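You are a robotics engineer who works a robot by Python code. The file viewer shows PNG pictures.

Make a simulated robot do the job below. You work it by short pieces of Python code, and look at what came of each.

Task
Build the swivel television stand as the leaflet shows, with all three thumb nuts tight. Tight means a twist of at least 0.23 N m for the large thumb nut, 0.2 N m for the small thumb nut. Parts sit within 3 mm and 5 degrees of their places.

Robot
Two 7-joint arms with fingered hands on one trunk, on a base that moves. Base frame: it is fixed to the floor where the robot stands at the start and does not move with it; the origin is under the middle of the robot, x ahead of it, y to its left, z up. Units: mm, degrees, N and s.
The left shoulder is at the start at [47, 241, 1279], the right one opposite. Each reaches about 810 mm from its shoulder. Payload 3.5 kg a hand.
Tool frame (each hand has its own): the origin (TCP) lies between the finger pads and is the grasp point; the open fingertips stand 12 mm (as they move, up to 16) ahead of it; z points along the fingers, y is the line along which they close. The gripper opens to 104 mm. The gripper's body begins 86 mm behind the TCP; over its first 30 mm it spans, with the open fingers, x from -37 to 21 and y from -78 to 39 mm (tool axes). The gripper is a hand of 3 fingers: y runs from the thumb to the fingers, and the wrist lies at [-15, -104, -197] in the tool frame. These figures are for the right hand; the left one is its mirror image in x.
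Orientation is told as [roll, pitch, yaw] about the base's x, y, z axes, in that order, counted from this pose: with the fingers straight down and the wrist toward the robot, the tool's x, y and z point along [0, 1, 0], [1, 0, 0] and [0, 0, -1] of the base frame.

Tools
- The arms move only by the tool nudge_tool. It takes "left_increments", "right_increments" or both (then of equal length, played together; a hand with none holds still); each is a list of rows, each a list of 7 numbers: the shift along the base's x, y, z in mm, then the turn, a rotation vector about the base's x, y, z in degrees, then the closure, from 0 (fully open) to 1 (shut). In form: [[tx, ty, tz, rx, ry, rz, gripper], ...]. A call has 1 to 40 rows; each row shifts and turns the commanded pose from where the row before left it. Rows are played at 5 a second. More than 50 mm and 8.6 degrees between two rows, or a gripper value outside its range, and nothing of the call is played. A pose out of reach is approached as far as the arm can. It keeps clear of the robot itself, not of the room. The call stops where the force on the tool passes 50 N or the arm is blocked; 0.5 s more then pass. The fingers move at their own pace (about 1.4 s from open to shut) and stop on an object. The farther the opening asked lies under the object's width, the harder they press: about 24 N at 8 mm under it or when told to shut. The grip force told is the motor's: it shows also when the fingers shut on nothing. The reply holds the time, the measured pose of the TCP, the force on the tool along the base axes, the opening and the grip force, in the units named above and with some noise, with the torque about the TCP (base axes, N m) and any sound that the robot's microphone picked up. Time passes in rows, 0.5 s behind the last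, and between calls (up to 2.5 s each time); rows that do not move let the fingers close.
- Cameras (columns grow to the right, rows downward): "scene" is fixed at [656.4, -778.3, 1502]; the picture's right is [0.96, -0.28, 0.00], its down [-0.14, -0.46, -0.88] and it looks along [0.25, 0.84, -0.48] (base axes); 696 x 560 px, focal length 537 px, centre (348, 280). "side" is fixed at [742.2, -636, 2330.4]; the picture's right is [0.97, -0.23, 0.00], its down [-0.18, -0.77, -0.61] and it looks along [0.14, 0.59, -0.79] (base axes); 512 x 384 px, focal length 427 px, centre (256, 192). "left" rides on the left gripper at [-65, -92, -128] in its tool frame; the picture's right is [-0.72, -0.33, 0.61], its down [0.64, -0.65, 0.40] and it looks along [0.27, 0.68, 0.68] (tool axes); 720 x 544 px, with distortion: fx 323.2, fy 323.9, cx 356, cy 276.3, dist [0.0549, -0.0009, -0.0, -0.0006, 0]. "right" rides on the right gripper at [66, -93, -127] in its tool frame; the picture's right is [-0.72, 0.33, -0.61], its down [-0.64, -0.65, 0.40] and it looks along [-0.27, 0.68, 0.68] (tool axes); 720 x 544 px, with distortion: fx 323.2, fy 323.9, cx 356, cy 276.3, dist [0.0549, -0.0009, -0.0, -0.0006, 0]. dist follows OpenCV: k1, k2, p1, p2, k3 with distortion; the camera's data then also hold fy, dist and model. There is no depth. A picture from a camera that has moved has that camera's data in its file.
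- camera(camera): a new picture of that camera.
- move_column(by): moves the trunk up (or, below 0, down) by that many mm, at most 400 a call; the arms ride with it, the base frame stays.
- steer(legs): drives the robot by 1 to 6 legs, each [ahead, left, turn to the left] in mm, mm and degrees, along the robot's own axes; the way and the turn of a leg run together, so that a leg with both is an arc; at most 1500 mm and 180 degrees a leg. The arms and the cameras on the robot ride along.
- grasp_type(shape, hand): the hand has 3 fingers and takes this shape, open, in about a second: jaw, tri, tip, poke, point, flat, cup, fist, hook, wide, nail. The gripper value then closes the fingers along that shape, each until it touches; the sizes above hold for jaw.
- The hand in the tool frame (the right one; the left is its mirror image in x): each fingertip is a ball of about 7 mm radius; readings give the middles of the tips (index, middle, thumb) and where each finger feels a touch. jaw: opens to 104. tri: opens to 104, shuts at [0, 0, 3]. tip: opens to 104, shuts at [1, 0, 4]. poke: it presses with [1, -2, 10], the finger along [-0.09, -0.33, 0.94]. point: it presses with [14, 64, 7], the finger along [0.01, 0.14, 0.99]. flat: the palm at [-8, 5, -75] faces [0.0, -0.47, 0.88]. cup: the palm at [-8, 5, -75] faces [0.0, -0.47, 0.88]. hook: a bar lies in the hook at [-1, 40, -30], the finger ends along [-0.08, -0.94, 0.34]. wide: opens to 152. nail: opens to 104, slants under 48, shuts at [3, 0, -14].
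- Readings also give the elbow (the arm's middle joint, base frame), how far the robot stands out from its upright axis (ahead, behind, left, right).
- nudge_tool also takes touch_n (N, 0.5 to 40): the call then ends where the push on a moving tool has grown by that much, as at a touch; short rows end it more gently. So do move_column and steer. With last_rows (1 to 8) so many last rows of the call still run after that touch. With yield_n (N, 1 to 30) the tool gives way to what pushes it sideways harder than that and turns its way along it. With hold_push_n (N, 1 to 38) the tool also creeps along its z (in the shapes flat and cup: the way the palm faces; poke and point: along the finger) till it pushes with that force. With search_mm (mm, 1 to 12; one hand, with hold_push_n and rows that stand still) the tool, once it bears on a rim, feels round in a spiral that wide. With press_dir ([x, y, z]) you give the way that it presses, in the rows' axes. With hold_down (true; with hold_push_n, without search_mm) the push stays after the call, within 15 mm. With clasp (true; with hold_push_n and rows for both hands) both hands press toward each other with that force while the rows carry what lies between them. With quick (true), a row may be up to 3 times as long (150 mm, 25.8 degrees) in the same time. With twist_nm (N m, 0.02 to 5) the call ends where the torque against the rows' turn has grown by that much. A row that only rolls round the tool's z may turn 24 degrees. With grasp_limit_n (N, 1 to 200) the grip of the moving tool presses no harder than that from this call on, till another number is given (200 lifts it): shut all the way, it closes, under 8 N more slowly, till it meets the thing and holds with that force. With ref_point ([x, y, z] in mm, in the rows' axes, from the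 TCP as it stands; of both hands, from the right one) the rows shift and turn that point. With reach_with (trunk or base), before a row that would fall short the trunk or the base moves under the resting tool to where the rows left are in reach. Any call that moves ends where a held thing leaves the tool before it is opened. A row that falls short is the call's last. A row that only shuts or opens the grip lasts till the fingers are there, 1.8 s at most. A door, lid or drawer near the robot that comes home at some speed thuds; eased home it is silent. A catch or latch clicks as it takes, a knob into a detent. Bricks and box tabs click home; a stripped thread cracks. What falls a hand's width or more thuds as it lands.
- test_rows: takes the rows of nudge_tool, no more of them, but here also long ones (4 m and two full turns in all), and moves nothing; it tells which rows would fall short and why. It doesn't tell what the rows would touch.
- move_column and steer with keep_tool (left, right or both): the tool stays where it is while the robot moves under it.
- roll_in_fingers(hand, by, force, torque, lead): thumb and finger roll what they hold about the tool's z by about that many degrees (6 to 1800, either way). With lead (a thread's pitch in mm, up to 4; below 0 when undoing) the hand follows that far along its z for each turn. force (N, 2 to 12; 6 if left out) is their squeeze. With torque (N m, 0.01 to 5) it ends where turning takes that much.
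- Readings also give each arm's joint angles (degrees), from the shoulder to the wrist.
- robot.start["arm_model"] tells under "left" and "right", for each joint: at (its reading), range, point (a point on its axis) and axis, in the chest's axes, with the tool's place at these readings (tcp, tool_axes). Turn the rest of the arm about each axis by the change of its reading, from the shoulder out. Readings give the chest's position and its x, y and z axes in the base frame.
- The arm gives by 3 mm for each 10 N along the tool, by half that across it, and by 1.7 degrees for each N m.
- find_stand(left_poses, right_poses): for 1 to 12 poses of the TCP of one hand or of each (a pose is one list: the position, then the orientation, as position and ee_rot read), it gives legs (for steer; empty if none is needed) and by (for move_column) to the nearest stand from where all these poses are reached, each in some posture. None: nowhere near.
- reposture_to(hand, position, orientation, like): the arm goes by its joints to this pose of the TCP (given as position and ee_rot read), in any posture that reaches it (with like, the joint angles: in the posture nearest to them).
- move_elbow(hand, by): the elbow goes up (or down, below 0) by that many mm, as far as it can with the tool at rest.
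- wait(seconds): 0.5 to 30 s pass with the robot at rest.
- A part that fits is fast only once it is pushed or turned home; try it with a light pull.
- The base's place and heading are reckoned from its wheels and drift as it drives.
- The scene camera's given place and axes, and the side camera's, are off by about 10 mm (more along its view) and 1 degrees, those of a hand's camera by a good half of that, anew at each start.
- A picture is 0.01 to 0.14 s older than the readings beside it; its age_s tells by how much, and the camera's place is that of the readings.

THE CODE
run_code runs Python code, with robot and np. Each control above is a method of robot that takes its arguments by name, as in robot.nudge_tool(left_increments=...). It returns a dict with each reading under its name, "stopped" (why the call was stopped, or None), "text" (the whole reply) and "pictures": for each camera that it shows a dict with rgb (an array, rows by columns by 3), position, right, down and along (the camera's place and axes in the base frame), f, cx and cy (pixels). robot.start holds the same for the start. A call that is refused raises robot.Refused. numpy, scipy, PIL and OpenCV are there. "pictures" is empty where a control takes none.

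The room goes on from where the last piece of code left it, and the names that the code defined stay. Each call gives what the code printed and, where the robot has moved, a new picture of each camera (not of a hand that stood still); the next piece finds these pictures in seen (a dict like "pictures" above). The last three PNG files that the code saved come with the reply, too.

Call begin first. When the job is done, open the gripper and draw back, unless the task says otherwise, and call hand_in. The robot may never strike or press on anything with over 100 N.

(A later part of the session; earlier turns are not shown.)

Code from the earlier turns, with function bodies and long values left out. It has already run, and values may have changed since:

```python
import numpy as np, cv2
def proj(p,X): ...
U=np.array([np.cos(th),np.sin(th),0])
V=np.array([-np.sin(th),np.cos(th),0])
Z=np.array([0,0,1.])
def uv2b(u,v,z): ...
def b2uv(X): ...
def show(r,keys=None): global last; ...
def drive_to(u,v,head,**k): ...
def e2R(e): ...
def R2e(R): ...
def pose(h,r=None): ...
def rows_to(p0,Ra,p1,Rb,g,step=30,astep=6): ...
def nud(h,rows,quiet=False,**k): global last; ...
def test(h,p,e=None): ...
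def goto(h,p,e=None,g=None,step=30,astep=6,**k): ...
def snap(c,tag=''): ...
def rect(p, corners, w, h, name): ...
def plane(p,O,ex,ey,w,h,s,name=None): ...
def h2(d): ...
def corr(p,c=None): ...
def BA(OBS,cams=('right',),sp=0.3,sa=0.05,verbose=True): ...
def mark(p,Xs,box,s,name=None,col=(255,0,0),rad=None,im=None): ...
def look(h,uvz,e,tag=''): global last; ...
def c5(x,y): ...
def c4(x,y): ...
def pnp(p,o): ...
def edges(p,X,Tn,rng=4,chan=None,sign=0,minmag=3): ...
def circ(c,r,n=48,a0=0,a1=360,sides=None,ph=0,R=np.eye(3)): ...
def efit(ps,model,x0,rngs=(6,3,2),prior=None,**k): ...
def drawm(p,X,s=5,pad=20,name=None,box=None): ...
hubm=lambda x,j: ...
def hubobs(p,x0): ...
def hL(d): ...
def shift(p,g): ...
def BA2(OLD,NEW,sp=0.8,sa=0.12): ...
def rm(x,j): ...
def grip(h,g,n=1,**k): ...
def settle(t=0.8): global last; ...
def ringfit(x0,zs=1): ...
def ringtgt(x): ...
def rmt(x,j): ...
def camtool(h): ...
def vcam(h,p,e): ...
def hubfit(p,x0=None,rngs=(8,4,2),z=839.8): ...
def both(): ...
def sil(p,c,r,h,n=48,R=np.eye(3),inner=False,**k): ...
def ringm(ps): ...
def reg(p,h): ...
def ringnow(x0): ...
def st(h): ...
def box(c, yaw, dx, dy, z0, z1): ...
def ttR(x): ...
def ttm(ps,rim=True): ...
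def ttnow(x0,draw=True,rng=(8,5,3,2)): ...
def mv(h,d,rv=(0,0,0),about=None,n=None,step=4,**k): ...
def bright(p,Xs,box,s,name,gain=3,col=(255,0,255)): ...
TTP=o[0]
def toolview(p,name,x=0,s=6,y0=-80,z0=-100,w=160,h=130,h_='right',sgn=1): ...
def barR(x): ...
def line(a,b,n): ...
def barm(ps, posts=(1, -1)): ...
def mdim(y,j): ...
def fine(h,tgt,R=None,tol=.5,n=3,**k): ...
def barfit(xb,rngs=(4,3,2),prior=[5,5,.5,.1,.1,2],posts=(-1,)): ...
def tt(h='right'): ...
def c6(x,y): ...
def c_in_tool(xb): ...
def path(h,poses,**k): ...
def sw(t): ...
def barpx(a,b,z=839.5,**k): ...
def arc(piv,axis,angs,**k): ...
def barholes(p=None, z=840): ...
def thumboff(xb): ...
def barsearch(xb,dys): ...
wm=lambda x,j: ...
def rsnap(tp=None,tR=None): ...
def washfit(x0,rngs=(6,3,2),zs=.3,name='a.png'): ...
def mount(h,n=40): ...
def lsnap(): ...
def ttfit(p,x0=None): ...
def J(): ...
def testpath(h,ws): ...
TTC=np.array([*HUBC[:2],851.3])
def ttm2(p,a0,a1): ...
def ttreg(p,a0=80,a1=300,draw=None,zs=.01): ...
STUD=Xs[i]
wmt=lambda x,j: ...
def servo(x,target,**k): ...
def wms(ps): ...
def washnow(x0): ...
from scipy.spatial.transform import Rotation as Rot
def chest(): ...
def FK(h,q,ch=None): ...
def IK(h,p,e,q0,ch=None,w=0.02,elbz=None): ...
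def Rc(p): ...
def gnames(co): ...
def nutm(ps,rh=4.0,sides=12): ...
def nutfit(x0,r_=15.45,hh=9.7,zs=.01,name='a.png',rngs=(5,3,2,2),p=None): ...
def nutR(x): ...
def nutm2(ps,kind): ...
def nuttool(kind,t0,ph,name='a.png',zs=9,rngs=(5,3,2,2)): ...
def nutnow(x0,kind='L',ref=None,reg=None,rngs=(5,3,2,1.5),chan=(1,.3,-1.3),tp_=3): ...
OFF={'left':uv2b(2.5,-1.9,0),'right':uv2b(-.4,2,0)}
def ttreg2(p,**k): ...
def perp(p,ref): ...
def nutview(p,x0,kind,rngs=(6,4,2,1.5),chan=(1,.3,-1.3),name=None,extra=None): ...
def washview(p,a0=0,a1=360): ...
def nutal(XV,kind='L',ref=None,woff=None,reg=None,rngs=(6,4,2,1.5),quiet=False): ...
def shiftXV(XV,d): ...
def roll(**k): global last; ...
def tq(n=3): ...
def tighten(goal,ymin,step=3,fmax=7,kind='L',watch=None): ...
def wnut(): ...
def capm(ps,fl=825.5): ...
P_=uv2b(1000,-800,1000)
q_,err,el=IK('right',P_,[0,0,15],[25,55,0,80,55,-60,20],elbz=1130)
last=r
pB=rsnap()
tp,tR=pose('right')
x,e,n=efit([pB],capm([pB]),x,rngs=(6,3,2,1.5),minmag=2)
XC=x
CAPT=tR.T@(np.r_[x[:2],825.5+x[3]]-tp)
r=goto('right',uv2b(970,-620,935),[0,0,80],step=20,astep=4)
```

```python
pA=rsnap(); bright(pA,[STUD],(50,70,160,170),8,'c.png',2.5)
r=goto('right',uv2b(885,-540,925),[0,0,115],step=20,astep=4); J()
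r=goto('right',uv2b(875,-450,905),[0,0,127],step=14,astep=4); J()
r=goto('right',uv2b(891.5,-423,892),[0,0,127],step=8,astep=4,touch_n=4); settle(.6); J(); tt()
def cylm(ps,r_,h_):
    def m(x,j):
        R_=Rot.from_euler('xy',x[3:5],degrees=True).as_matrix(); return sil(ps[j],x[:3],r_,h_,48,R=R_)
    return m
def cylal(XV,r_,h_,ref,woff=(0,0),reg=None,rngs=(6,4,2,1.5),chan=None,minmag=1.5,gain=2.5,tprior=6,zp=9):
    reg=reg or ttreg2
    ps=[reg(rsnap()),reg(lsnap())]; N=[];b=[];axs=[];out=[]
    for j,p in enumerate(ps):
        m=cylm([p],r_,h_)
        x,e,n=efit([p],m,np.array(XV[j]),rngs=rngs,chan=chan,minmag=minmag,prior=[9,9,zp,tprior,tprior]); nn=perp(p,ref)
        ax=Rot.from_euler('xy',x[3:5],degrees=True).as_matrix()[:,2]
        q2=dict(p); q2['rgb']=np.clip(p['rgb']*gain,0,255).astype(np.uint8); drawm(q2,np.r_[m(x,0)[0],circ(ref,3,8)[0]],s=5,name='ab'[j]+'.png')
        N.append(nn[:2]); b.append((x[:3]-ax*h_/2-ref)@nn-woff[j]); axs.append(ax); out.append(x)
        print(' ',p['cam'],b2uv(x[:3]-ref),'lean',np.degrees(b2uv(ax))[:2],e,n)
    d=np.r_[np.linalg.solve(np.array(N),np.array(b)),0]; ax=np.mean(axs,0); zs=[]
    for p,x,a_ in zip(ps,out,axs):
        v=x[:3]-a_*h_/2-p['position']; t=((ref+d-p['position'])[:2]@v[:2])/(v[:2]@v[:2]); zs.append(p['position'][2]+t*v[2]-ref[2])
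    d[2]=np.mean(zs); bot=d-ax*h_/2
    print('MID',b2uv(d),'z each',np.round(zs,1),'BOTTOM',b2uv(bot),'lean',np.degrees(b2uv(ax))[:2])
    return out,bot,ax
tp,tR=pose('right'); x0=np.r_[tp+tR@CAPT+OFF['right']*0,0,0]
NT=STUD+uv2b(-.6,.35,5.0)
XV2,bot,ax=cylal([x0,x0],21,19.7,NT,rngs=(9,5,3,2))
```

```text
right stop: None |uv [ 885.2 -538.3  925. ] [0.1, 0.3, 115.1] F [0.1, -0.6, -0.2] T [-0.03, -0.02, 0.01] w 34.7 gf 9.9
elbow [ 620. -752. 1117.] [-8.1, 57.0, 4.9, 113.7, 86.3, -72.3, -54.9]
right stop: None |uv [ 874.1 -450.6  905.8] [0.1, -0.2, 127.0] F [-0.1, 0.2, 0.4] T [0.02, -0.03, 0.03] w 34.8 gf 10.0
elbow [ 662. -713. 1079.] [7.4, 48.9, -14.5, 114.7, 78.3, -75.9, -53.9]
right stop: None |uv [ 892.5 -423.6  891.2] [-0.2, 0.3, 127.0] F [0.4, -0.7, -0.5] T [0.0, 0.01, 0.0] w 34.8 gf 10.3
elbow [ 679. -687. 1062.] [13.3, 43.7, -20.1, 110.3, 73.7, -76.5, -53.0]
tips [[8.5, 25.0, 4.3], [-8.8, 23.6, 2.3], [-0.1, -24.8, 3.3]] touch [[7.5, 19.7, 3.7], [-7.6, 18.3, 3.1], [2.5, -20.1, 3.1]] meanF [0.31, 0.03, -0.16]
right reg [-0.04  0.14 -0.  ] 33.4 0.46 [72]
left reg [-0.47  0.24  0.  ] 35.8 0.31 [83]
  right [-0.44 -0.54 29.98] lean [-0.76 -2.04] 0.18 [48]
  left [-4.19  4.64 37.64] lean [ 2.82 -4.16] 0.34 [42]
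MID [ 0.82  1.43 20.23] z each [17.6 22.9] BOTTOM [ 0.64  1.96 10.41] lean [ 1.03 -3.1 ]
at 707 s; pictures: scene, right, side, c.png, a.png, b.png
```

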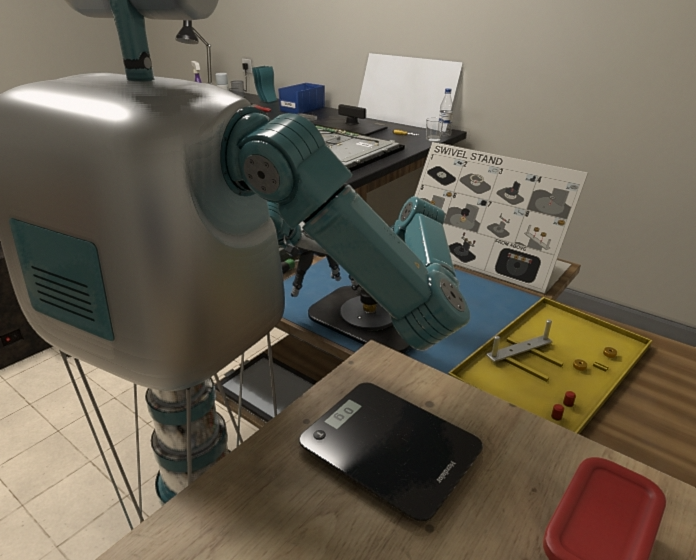

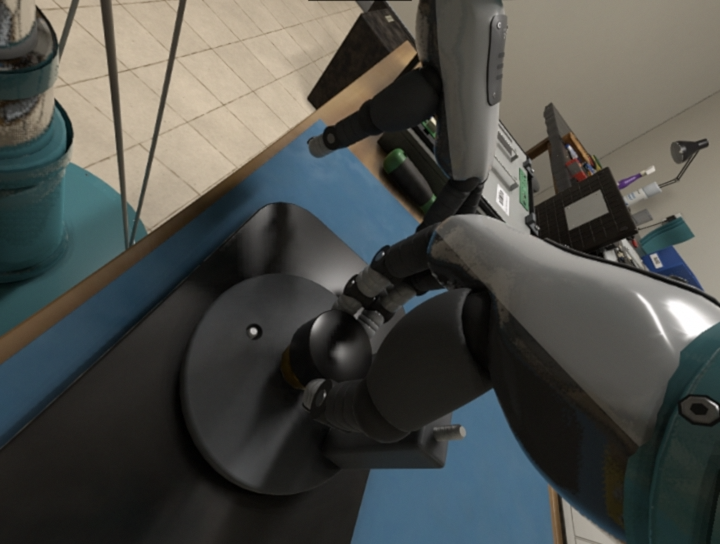

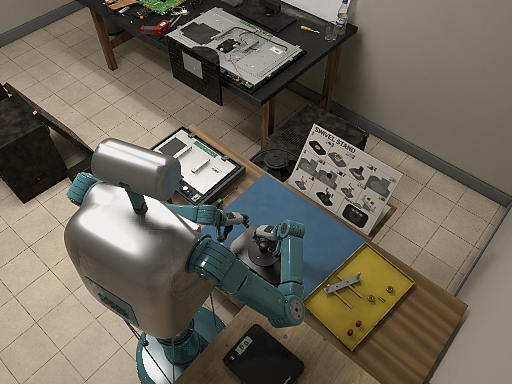

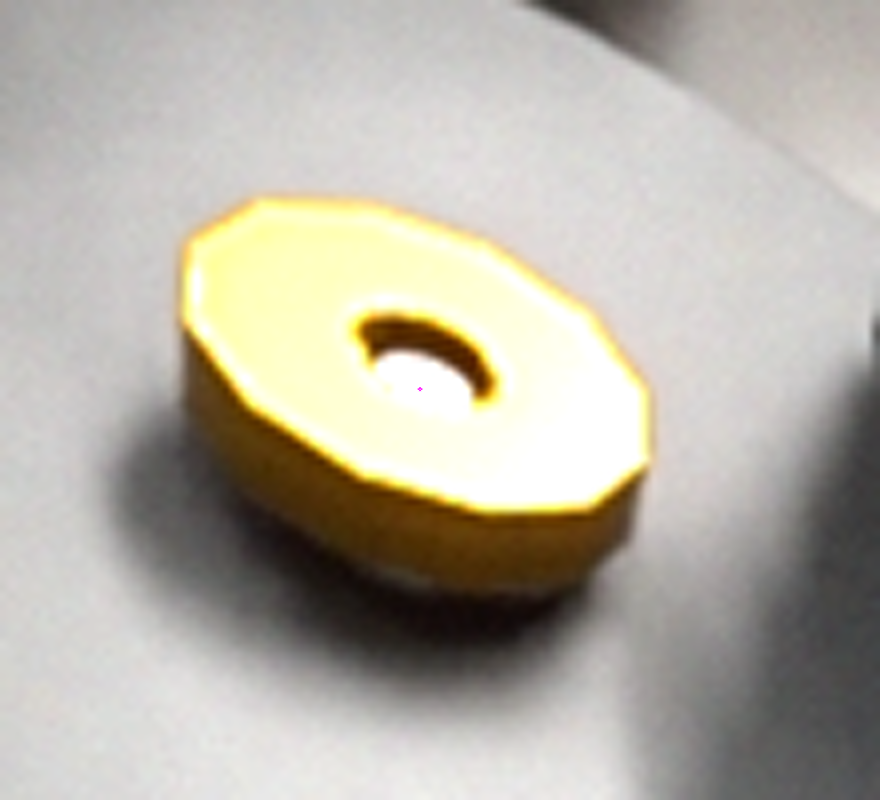

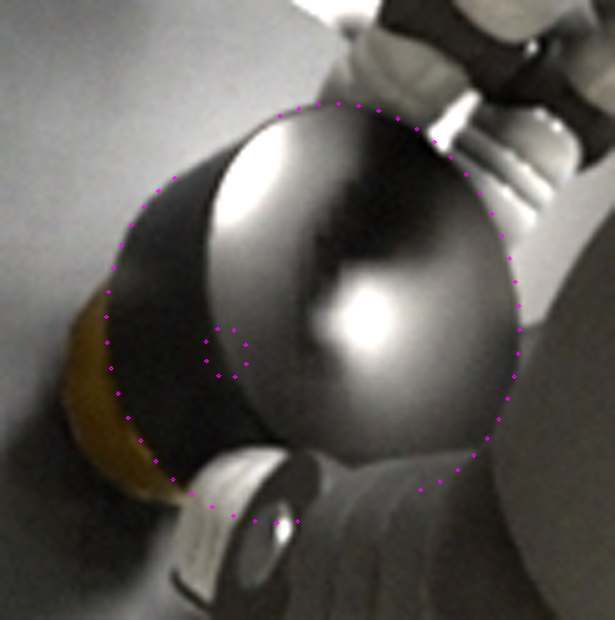

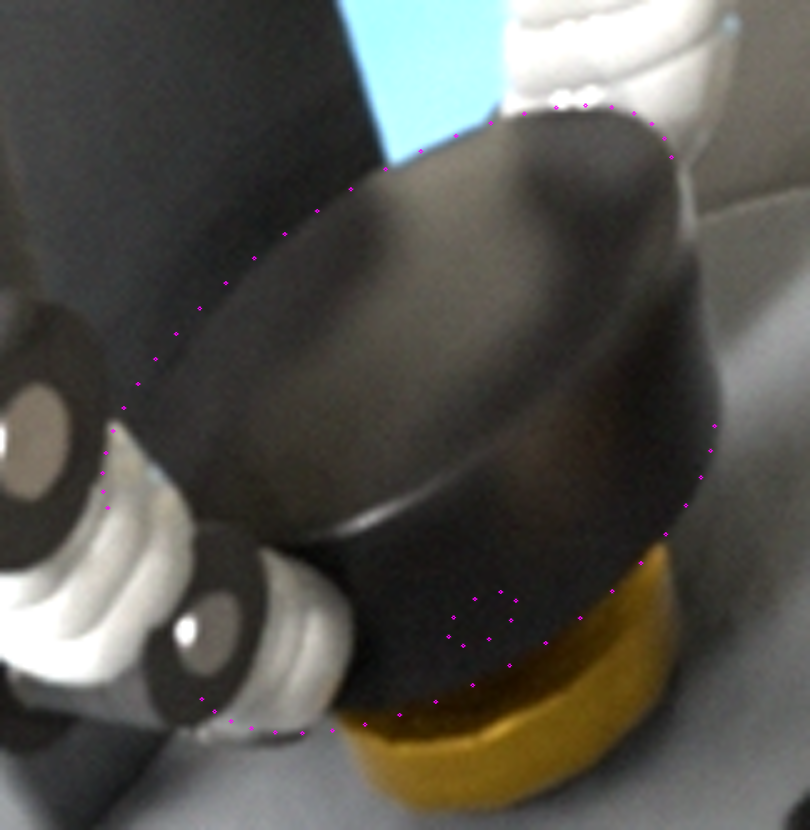

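```python
def inl(p,X,Tn,chan=(.33,.33,.33),minmag=1.5):
    n,q,ok=edges(p,X,Tn,3,chan=chan,minmag=minmag); d=np.abs(((proj(p,X)-q)*n).sum(1)); return float((ok*np.exp(-(d/0.7)**2)).sum())
def ttreg3(p,a0=80,a1=300,draw=None):
    best=None
    for du,dv in ((0,0),(2.5,0),(-2.5,0),(0,2.5),(0,-2.5),(2,2),(-2,-2)):
        q=dict(p); q['position']=p['position']+OFF[p['cam']]+uv2b(du,dv,0); m=ttm2(q,a0,a1)
        x,e,n=efit([q],m,np.array([*TTC,0,0,TTP[5]]),rngs=(4,3,2),chan=(.33,.33,.33),minmag=1.5,prior=[20,20,.01,.01,.01,1])
        s=inl(q,*m(x,0))
        if best is None or s>best[0]: best=(s,q,x,e,m)
    s,q,x,e,m=best
    if draw:
        q2=dict(q); q2['rgb']=np.clip(q['rgb']*2.,0,255).astype(np.uint8); drawm(q2,m(x,0)[0],s=3,name=draw)
    q['position']=q['position']+TTC-x[:3]; OFF[p['cam']]=q['position']-p['position']
    print(p['cam'],'off',b2uv(OFF[p['cam']]),round(x[5],1),e,round(s)); return q
q_=ttreg3(rsnap(),draw='c.png')
tp,tR=pose('right'); x0=np.r_[tp+tR@CAPT+OFF['right'],0,0]
XV2,bot,ax=cylal([x0,x0],21,19.7,NT,rngs=(9,5,3,2),reg=ttreg3,tprior=1,zp=1)
```

```text
right off [-1.02  1.16 -0.  ] 34.7 0.19 61
right off [-1.02  1.14 -0.  ] 34.7 0.19 60
left off [ 2.29 -2.3   0.01] 35.8 0.31 55
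  right [ 0.68  1.7  30.48] lean [-0.17 -0.23] 0.18 [48]
  left [-4.49  5.31 38.03] lean [ 4.52 -3.13] 0.51 [46]
MID [ 0.63  1.63 21.86] z each [20.8 22.9] BOTTOM [ 0.26  1.92 12.04] lean [ 2.18 -1.68]
at 707 s; pictures: c.png, a.png, b.png
```

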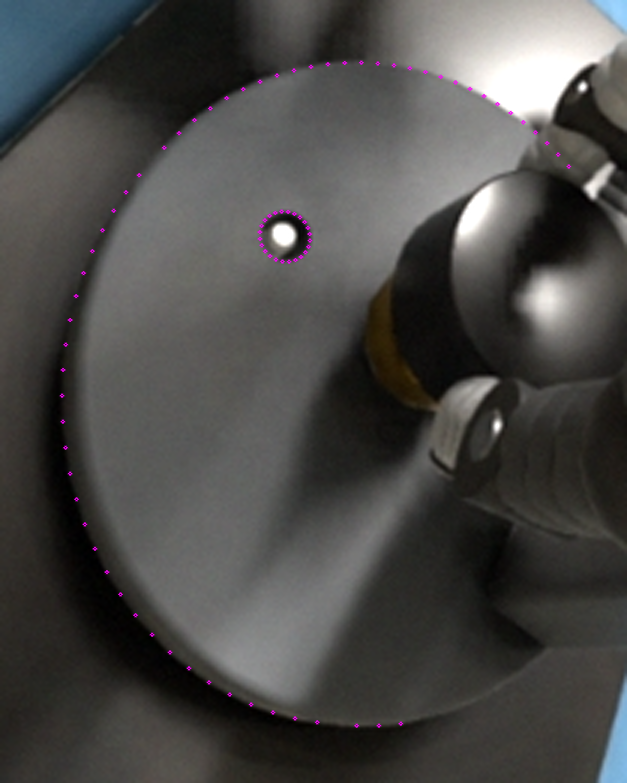

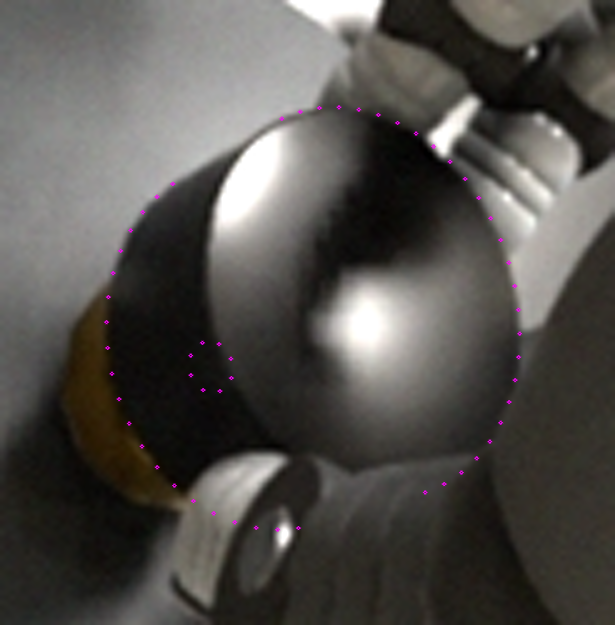

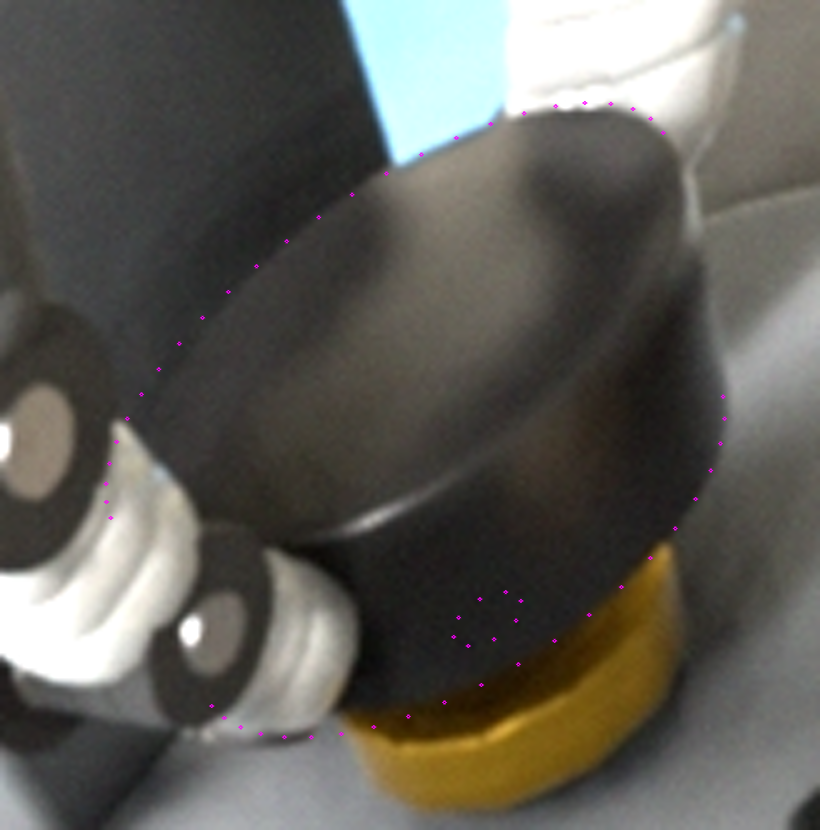

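```python
r=mv('right',uv2b(-0.3,-1.0,-6),n=3,touch_n=3)
r=mv('right',uv2b(0,0,-22),n=14,touch_n=3); settle(.6); st('right'); tt(); J()
pl=lsnap(); bright(pl,[NT],(430,40,620,230),5,'a.png',2.5)
```

```text
right stop: None |uv [ 890.9 -424.   886.5] [-0.3, 0.3, 127.1] F [-0.1, 0.5, 0.8] T [-0.02, 0.02, -0.02] w 34.5 gf 9.9
right stop: None |uv [ 892.5 -424.   864.1] [-0.3, 0.2, 127.0] F [-0.6, -0.8, 1.9] T [-0.01, 0.05, -0.04] w 33.6 gf 9.7
right stop: None |uv [ 892.5 -424.   864.1] [-0.3, 0.2, 127.0] F [0.2, -0.8, 2.4] T [-0.01, 0.01, 0.01] w 33.6 gf 10.1
tips [[7.9, 23.1, 3.6], [-8.8, 22.9, 3.5], [-0.1, -24.8, 3.3]] touch [[7.3, 19.6, 4.1], [-7.0, 18.0, 4.5], [1.7, -19.1, 3.7]] meanF [-0.07, -0.17, 2.34]
elbow [ 677. -682. 1056.] [12.0, 42.3, -21.4, 106.5, 72.4, -73.7, -56.7]
at 711 s; pictures: scene, right, side, a.png
```

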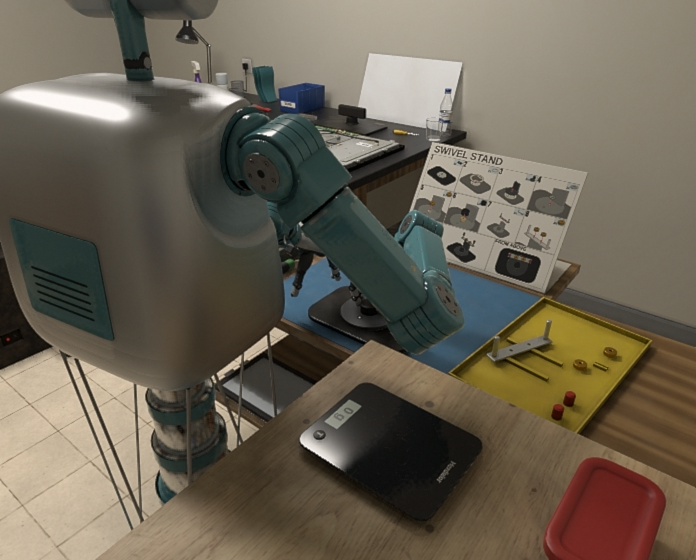

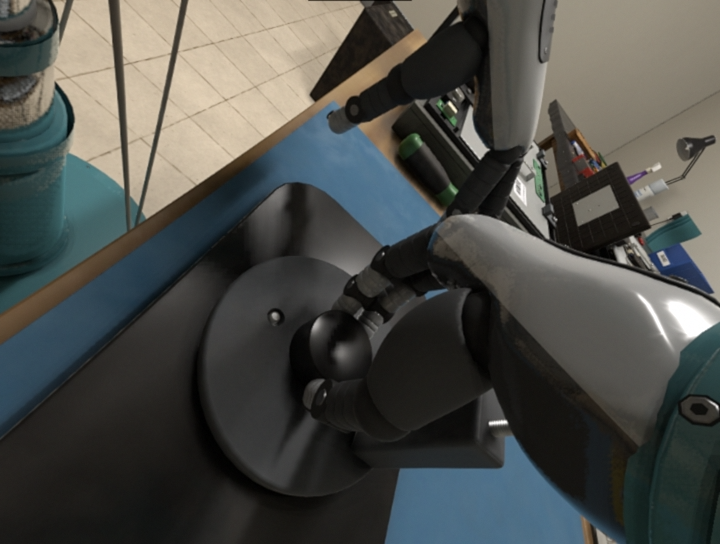

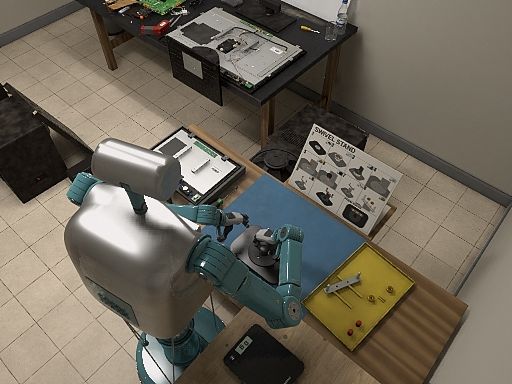

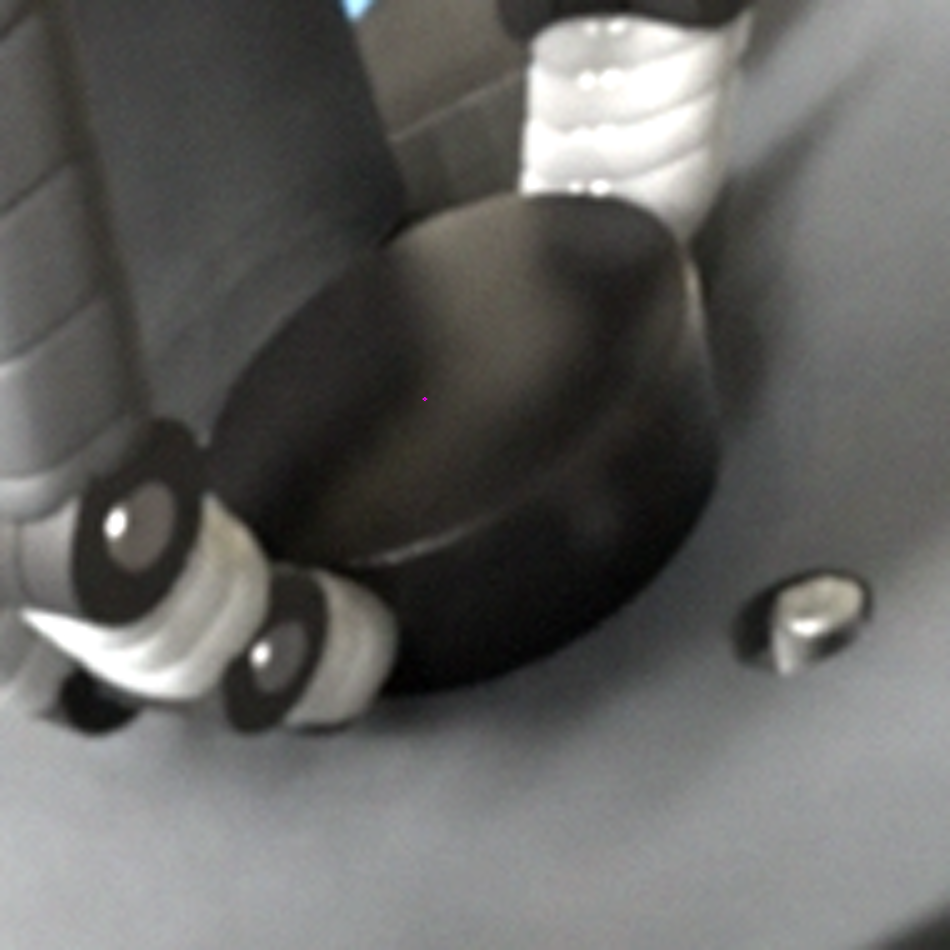

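```python
r=mv('right',[0,0,-4],n=5,touch_n=5); print([ (k,v) for k,v in r.items() if 'sound' in k or 'hear' in k or 'micro' in k]); settle(.5); tt()
r=mv('right',[0,0,1.5],n=2); settle(.5); tt()
r=mv('right',[0,0,1.5],n=2,touch_n=3); settle(.5); tt()
r=mv('right',[0,0,-5],n=6,touch_n=3); settle(.5); tt()
r=grip('right',0.5,n=2)
r=mv('right',np.array([0,0,32.])-2*U,n=5,touch_n=4); settle(.6)
x0=np.r_[NT[:2],851.3+19.7,0,0]
XV2,bot,ax=cylal([x0,x0],21,19.7,NT,rngs=(7,5,3,2),reg=ttreg3,tprior=1,zp=1)
```

```text
right stop: stopped in row 5 (right hand): the force on the tool changed by as much as was asked; the  |uv [ 893.5 -423.9  863.9] [-0.3, 0.3, 127.0] F [0.2, -0.2, 1.6] T [0.01, -0.05, -0.01] w 33.6 gf 9.5
   heard snap
[('heard', 'snap')]
tips [[7.9, 23.1, 3.6], [-8.8, 22.9, 3.5], [-0.1, -24.8, 3.3]] touch [[6.5, 20.3, 2.8], [-6.7, 19.5, 4.2], [-0.2, -20.2, 3.4]] meanF [1.08, 1.29, 2.28]
right stop: None |uv [ 892.4 -424.4  864.9] [-0.3, 0.2, 127.0] F [1.4, 3.0, -1.7] T [0.03, -0.01, -0.01] w 33.5 gf 9.6
tips [[7.9, 24.7, 4.3], [-8.9, 23.3, 4.0], [-0.1, -24.8, 3.3]] touch [[7.0, 19.9, 3.2], [-7.0, 18.8, 3.8], [0.9, -19.8, 3.8]] meanF [0.92, 3.21, -1.45]
right stop: None |uv [ 892.4 -424.7  865.2] [-0.3, 0.3, 127.0] F [0.3, 3.8, -2.1] T [-0.02, 0.0, -0.02] w 33.3 gf 9.8
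tips [[7.9, 24.7, 4.3], [-8.9, 23.3, 4.0], [-0.1, -24.8, 3.3]] touch [[6.9, 20.5, 3.3], [-7.2, 18.5, 3.9], [0.7, -18.6, 3.3]] meanF [0.94, 3.93, -3.76]
right stop: stopped in row 6 (right hand): the force on the tool changed by as much as was asked; the  |uv [ 892.5 -424.5  864.6] [-0.3, 0.3, 127.0] F [1.1, 2.2, 0.4] T [-0.01, 0.01, 0.01] w 33.7 gf 9.9
tips [[7.9, 24.7, 4.3], [-8.9, 23.3, 4.0], [-0.1, -24.8, 3.3]] touch [[6.9, 19.8, 3.8], [-7.6, 19.4, 4.6], [0.9, -19.6, 3.3]] meanF [0.63, 1.18, 0.74]
right stop: None |uv [ 892.3 -424.6  864.4] [-0.3, 0.3, 127.0] F [-0.2, 0.7, 0.3] T [0.02, 0.03, 0.0] w 51.7 gf 0.0
right stop: None |uv [ 890.3 -424.1  896.8] [-0.3, 0.3, 127.0] F [0.6, -0.7, 0.0] T [-0.03, 0.02, -0.01] w 51.8 gf 0.0
right off [-0.84  1.22 -0.  ] 34.3 0.39 50
left off [ 2.04 -2.46  0.01] 36.4 0.51 41
  right [1.35 0.53 4.75] lean [-0.12  0.14] 0.13 [46]
  left [ 2.87 -2.    2.38] lean [0.35 0.5 ] 0.13 [47]
MID [ 0.62 -0.54 -4.05] z each [-3.1 -5. ] BOTTOM [  0.6   -0.59 -13.9 ] lean [0.11 0.32]
at 721 s; pictures: scene, right, side, a.png, b.png
```

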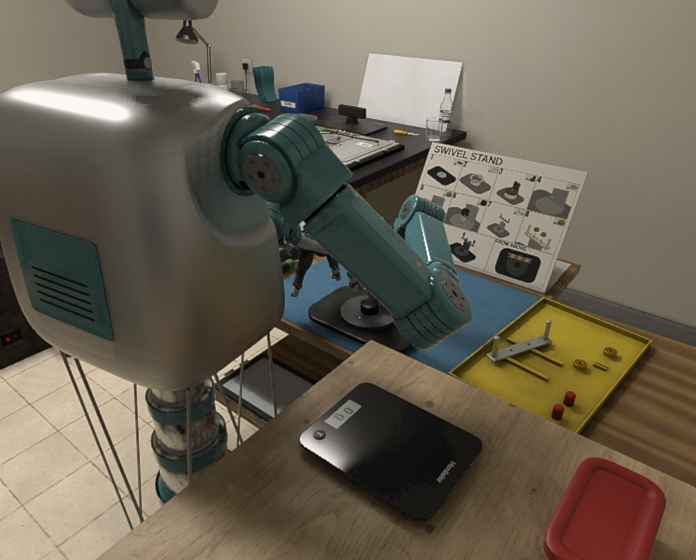

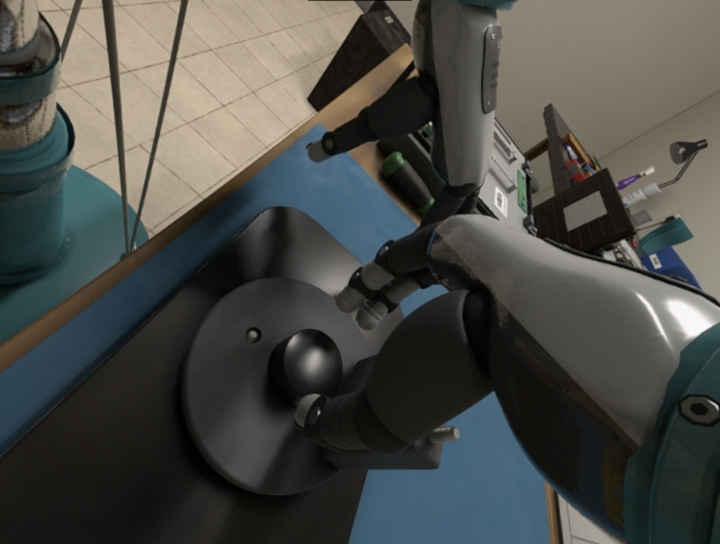

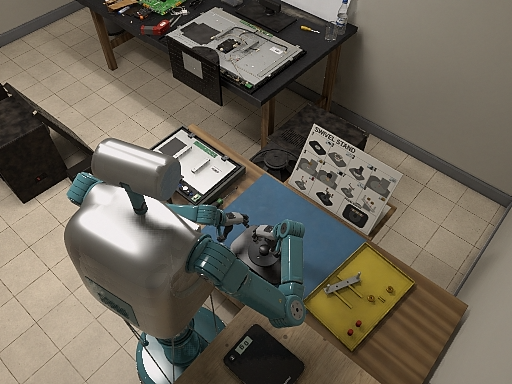

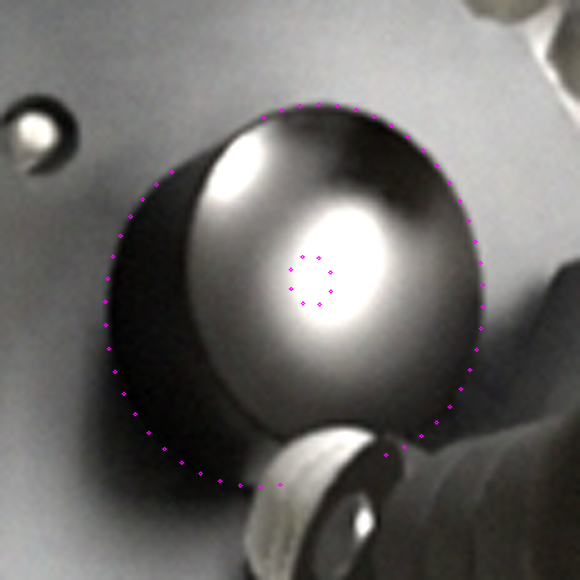

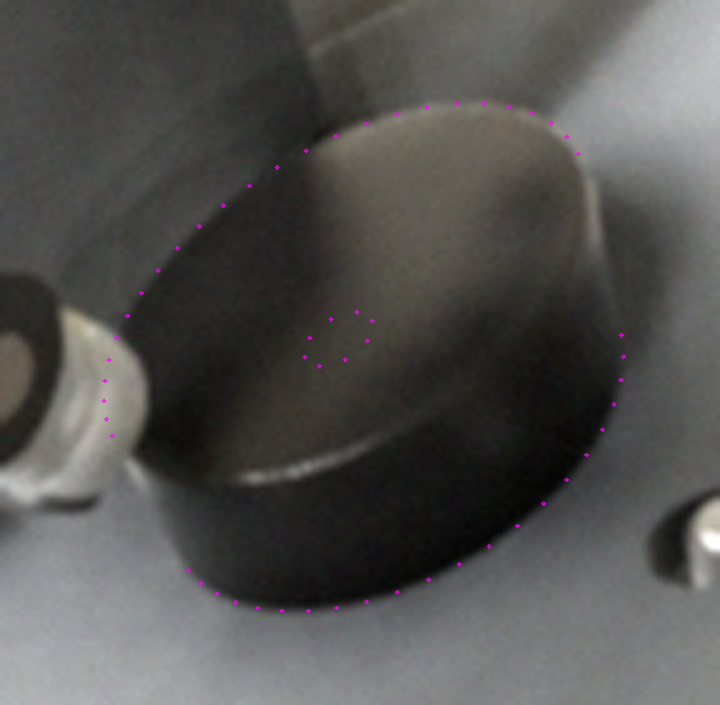

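```python
r=goto('right',uv2b(875,-450,915),[0,0,127],step=14)
r=goto('right',uv2b(885,-540,930),[0,0,115],step=25,astep=5)
r=goto('right',uv2b(940,-600,980),[0,0,80],step=25,astep=5); J()
NK=uv2b(936.5,-423,935)
for P_,yw in (((1010,-295,890),-50),((1010,-295,890),-35),((1030,-300,890),-40),((990,-285,890),-50)):
    print(P_,yw,IK('left',uv2b(*P_),[0,0,yw],last['left_joint angles']))
    v_=vcam('left',uv2b(*P_),[0,0,yw]); print(b2uv(v_['position']),proj(v_,np.array([NK+23*V,NK-23*V,NK+66*V+40*Z,NK-66*V+40*Z])).round(0).tolist())
testpath('left',[(uv2b(900,-260,900),[0,0,10]),(uv2b(980,-270,900),[0,0,-25]),(uv2b(1020,-295,890),[0,0,-40])])
```

```text
right stop: None |uv [ 875.3 -448.9  915.2] [0.1, -0.2, 127.1] F [-0.2, -0.4, -0.1] T [0.0, -0.02, 0.02] w 51.8 gf 0.1
right stop: None |uv [ 884.  -541.4  929. ] [0.2, 0.0, 114.8] F [-0.4, -0.5, -0.1] T [0.01, -0.01, -0.02] w 51.8 gf 0.0
right stop: None |uv [ 940.4 -600.2  980.4] [0.1, 0.1, 79.9] F [-0.2, 0.8, 0.4] T [-0.01, 0.01, 0.01] w 51.8 gf 0.1
elbow [ 612. -767. 1137.] [-14.2, 59.9, 20.5, 114.9, 77.6, -66.7, -22.8]
(1010, -295, 890) -50 (array([ 62., -21., -32.,  23.,  52., -69., -75.]), np.float64(0.1), array([ 760., -101., 1153.]))
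[ 938.8  -217.18 1006.96] [[346.0, 80.0], [326.0, 55.0], [304.0, 21.0], [264.0, -27.0]]
(1010, -295, 890) -35 (array([ 53., -12., -43.,  46.,  51., -65., -48.]), np.float64(0.0), array([ 740.,  -67., 1106.]))
[ 921.08 -238.26 1006.96] [[400.0, 51.0], [387.0, 8.0], [350.0, -6.0], [331.0, -113.0]]
(1030, -300, 890) -40 (array([ 65., -23., -29.,  16.,  50., -61., -68.]), np.float64(0.3), array([ 765., -110., 1169.]))
[ 946.37 -235.72 1006.96] [[421.0, 28.0], [397.0, -5.0], [392.0, -57.0], [336.0, -121.0]]
(990, -285, 890) -50 (array([ 54., -13., -39.,  44.,  55., -73., -65.]), np.float64(0.0), array([ 742.,  -68., 1109.]))
[ 918.8  -207.18 1006.96] [[314.0, 103.0], [300.0, 77.0], [263.0, 61.0], [242.0, 0.0]]
every row is in reach
at 726 s; pictures: scene, right, side
```

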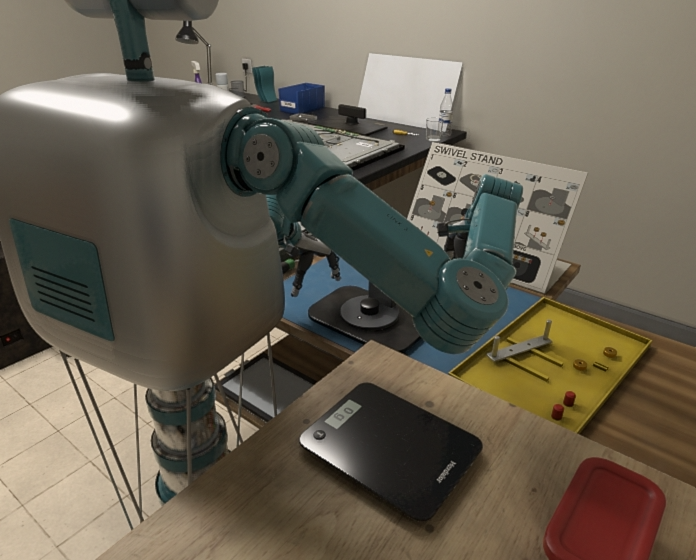

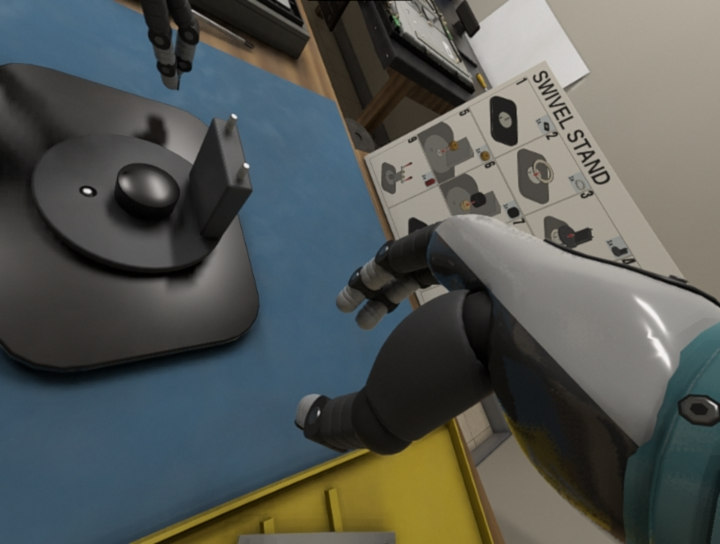

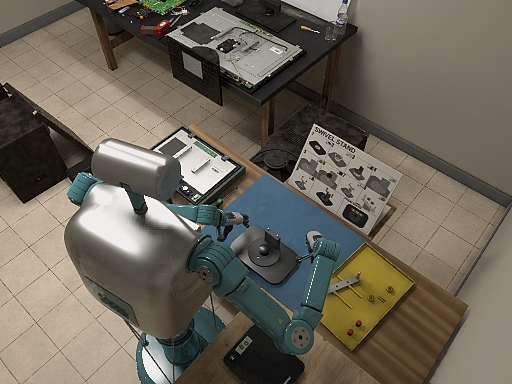

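```python
rng_=np.random.default_rng(0); res=[]
tgt=np.array([NK+23*V,NK-23*V,NK+66*V+45*Z,NK-66*V+45*Z,NK-60*Z])
hb=np.array([[x,y,z] for x in (-24,28) for y in (-55,45) for z in (-129,-60,12)])
for i in range(4000):
    e=[rng_.uniform(-30,30),rng_.uniform(-45,10),rng_.uniform(-80,-10)]
    C=uv2b(rng_.uniform(965,1000),rng_.uniform(-270,-200),rng_.uniform(1020,1090)); R_=e2R(e)
    P_=C-R_@np.array([-65,-92,-120.])
    H=np.array([b2uv(P_+R_@h_) for h_ in hb])
    if H[:,1].min()<-335 or H[:,2].min()<870: continue
    v_=vcam('left',P_,e); px=proj(v_,tgt)
    if (px[:,1]<25).any() or (px[:,0]>690).any() or (px[:,1]>500).any(): continue
    if ((px[:,0]<370)&(px[:,1]>160)).any() or (px[:,0]<150).any(): continue
    W=P_+R_@np.array([15,-104,-197.]); S=chest()[0]+chest()[1]@np.array([20,240.5,0])
    d=b2uv(NK-v_['position'])
    if np.linalg.norm(W-S)>560: continue
    res.append((np.degrees(np.arctan2(d[1],d[0])),np.linalg.norm(d),b2uv(P_).round(0),np.round(e),px[:2].round(0).tolist()))
res.sort(key=lambda t:t[0]+0.1*t[1])
print(len(res))
for t in res[:10]: print(round(t[0]),round(t[1]),t[2:],IK('left',uv2b(*t[2]),t[3],last['left_joint angles']))
```

```text
0
at 726 s; pictures: none, as the robot has not moved
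```

```python
from collections import Counter
res=[]; why=Counter()
S=chest()[0]+chest()[1]@np.array([20,240.5,0]); print(b2uv(S))
for i in range(12000):
    e=[rng_.uniform(-50,50),rng_.uniform(-55,30),rng_.uniform(-100,0)]
    C=uv2b(rng_.uniform(880,1000),rng_.uniform(-290,-170),rng_.uniform(1000,1100)); R_=e2R(e)
    P_=C-R_@np.array([-65,-92,-120.])
    W=P_+R_@np.array([15,-104,-197.])
    if np.linalg.norm(W-S)>575: why['reach']+=1; continue
    H=b2uv(P_)+np.array([b2uv(R_@h_) for h_ in hb])
    if H[:,1].min()<-335 or H[:,2].min()<870: why['hand']+=1; continue
    v_=vcam('left',P_,e); px=proj(v_,tgt)
    if (px[:,1]<25).any() or (px[:,0]>690).any() or (px[:,1]>500).any(): why['fov']+=1; continue
    if ((px[:,0]<370)&(px[:,1]>160)).any() or (px[:,0]<150).any(): why['occ']+=1; continue
    d=b2uv(NK-v_['position'])
    res.append((np.degrees(np.arctan2(d[1],d[0])),np.linalg.norm(d),b2uv(P_).round(0),np.round(e),px[:2].round(0).tolist()))
res.sort(key=lambda t:t[0]+0.05*t[1])
print(len(res),why)
for t in res[:12]: print(round(t[0]),round(t[1]),t[2:],IK('left',uv2b(*t[2]),t[3],last['left_joint angles']))
```

```text
[ 495.49  -27.66 1280.91]
73 Counter({'reach': 5563, 'hand': 4616, 'fov': 1711, 'occ': 37})
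-103 240 (array([1011., -283.,  940.]), array([-34.,  13.,  -1.]), [[575.0, 254.0], [597.0, 202.0]]) (array([ 61., -15., -27.,  32.,  51., -75., -10.]), np.float64(0.1), array([ 763.,  -71., 1146.]))
-100 290 (array([1082., -270., 1009.]), array([  3., -19., -37.]), [[631.0, 139.0], [597.0, 116.0]]) (array([ 62., -11., -25.,  42.,  63., -68., -65.]), np.float64(0.0), array([ 766.,  -50., 1147.]))
-98 257 (array([1031., -283.,  939.]), array([-41., -10.,  -2.]), [[597.0, 286.0], [600.0, 251.0]]) (array([ 54., -12., -16.,  34.,  65., -67., -35.]), np.float64(0.1), array([ 746.,  -55., 1112.]))
-98 287 (array([1039., -241.,  955.]), array([-30.,  -3.,  -5.]), [[624.0, 223.0], [629.0, 183.0]]) (array([ 56.,  -8., -24.,  43.,  59., -72., -25.]), np.float64(0.0), array([ 752.,  -33., 1119.]))
-97 276 (array([1011., -250.,  943.]), array([-36.,   4.,  -4.]), [[566.0, 224.0], [576.0, 186.0]]) (array([ 55.,  -8., -25.,  44.,  58., -76., -18.]), np.float64(0.0), array([ 747.,  -37., 1113.]))
-97 277 (array([1032., -285.,  971.]), array([  5.,  -7., -59.]), [[423.0, 163.0], [398.0, 147.0]]) (array([ 66., -17., -27.,  31.,  59., -79., -82.]), np.float64(0.1), array([ 773.,  -79., 1169.]))
-96 272 (array([1036., -255.,  967.]), array([-22.,  -3.,  -9.]), [[607.0, 206.0], [610.0, 161.0]]) (array([ 56.,  -7., -31.,  51.,  56., -72., -22.]), np.float64(0.0), array([ 750.,  -34., 1117.]))
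-95 280 (array([1032., -265.,  964.]), array([-29., -15., -13.]), [[573.0, 247.0], [570.0, 215.0]]) (array([ 53.,  -9., -20.,  44.,  65., -72., -41.]), np.float64(0.0), array([ 744.,  -41., 1108.]))
-92 264 (array([1035., -289.,  978.]), array([-38., -23.,  -1.]), [[611.0, 345.0], [613.0, 307.0]]) (array([ 45., -10., -17.,  54.,  68., -64., -36.]), np.float64(0.0), array([ 716.,  -47., 1074.]))
-92 274 (array([1012., -259.,  944.]), array([  3.,   5., -58.]), [[344.0, 125.0], [320.0, 104.0]]) (array([ 62., -13., -38.,  42.,  54., -82., -71.]), np.float64(0.0), array([ 764.,  -67., 1146.]))
-92 282 (array([ 994., -263.,  963.]), array([-16.,  -0., -40.]), [[415.0, 183.0], [403.0, 152.0]]) (array([ 63., -14., -29.,  37.,  57., -86., -52.]), np.float64(0.0), array([ 767.,  -66., 1152.]))
-91 266 (array([ 946., -263.,  931.]), array([-45.,  11., -16.]), [[428.0, 187.0], [439.0, 154.0]]) (array([ 54., -11., -24.,  40.,  59., -88., -20.]), np.float64(0.0), array([ 744.,  -52., 1110.]))
at 726 s; pictures: none, as the robot has not moved
```

```python
testpath('left',[(uv2b(880,-260,930),[0,0,20]),(uv2b(960,-260,945),[-20,5,5]),(uv2b(1011,-283,940),[-34,13,-1])])
r=goto('left',uv2b(880,-260,930),[0,0,20],g=0.9,step=20,touch_n=8)
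r=goto('left',uv2b(960,-260,945),[-20,5,5],step=20,astep=4,touch_n=8)
r=goto('left',uv2b(1011,-283,940),[-34,13,-1],step=15,astep=4,touch_n=8); print(last['left_joint angles'],b2uv(last['left_elbow']))
r=goto('right',uv2b(945,-520,1000),[0,0,55],step=25,astep=5); J()
r=goto('right',uv2b(950,-450,985),[0,0,37],step=20,astep=5); J(); settle(.6)
pr=rsnap(); pl=lsnap()
S0=np.array([NK+23*V+5*Z,NK-23*V+5*Z])
for p_,n_ in ((pr,'a.png'),(pl,'b.png')):
    q2=dict(p_); q2['rgb']=np.clip(p_['rgb']*2.,0,255).astype(np.uint8); print(proj(p_,S0)); drawm(q2,S0,s=6,pad=55,name=n_)
```

```text
every row is in reach
left stop: None |uv [ 879.7 -261.   930.5] [0.1, 0.1, 19.9] F [-0.2, 0.5, -0.1] T [0.01, 0.01, 0.0] w 10.4 gf 0.0
left stop: None |uv [ 959.6 -258.4  946.1] [-19.9, 5.1, 5.3] F [-0.1, -0.1, 0.7] T [0.0, 0.0, -0.04] w 10.4 gf 0.1
left stop: None |uv [1011.3 -285.2  940.7] [-34.4, 12.7, -1.2] F [-0.7, -0.3, 0.5] T [0.01, 0.0, 0.01] w 10.4 gf 0.0
[64.8, -11.6, -44.5, 30.8, 68.9, -69.8, -8.6] [ 766.81  -61.83 1155.  ]
right stop: None |uv [ 944.1 -519.8 1000.7] [0.0, 0.0, 55.1] F [0.3, -0.1, 0.5] T [0.0, -0.03, 0.0] w 51.8 gf 0.1
elbow [ 650. -743. 1110.] [2.0, 55.9, 1.2, 132.2, 46.0, -77.8, 26.1]
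right stop: None |uv [ 951.7 -449.4  985.7] [-0.3, -0.1, 36.8] F [-0.4, -0.6, -0.3] T [0.01, 0.0, 0.0] w 51.8 gf 0.2
elbow [ 696. -665. 1052.] [18.4, 39.4, -21.2, 133.4, 19.3, -98.3, 47.0]
[[216.23 341.3 ]
 [279.41 386.67]]
[[579.11 248.66]
 [599.8  196.18]]
at 739 s; pictures: scene, right, left, side, a.png, b.png
```

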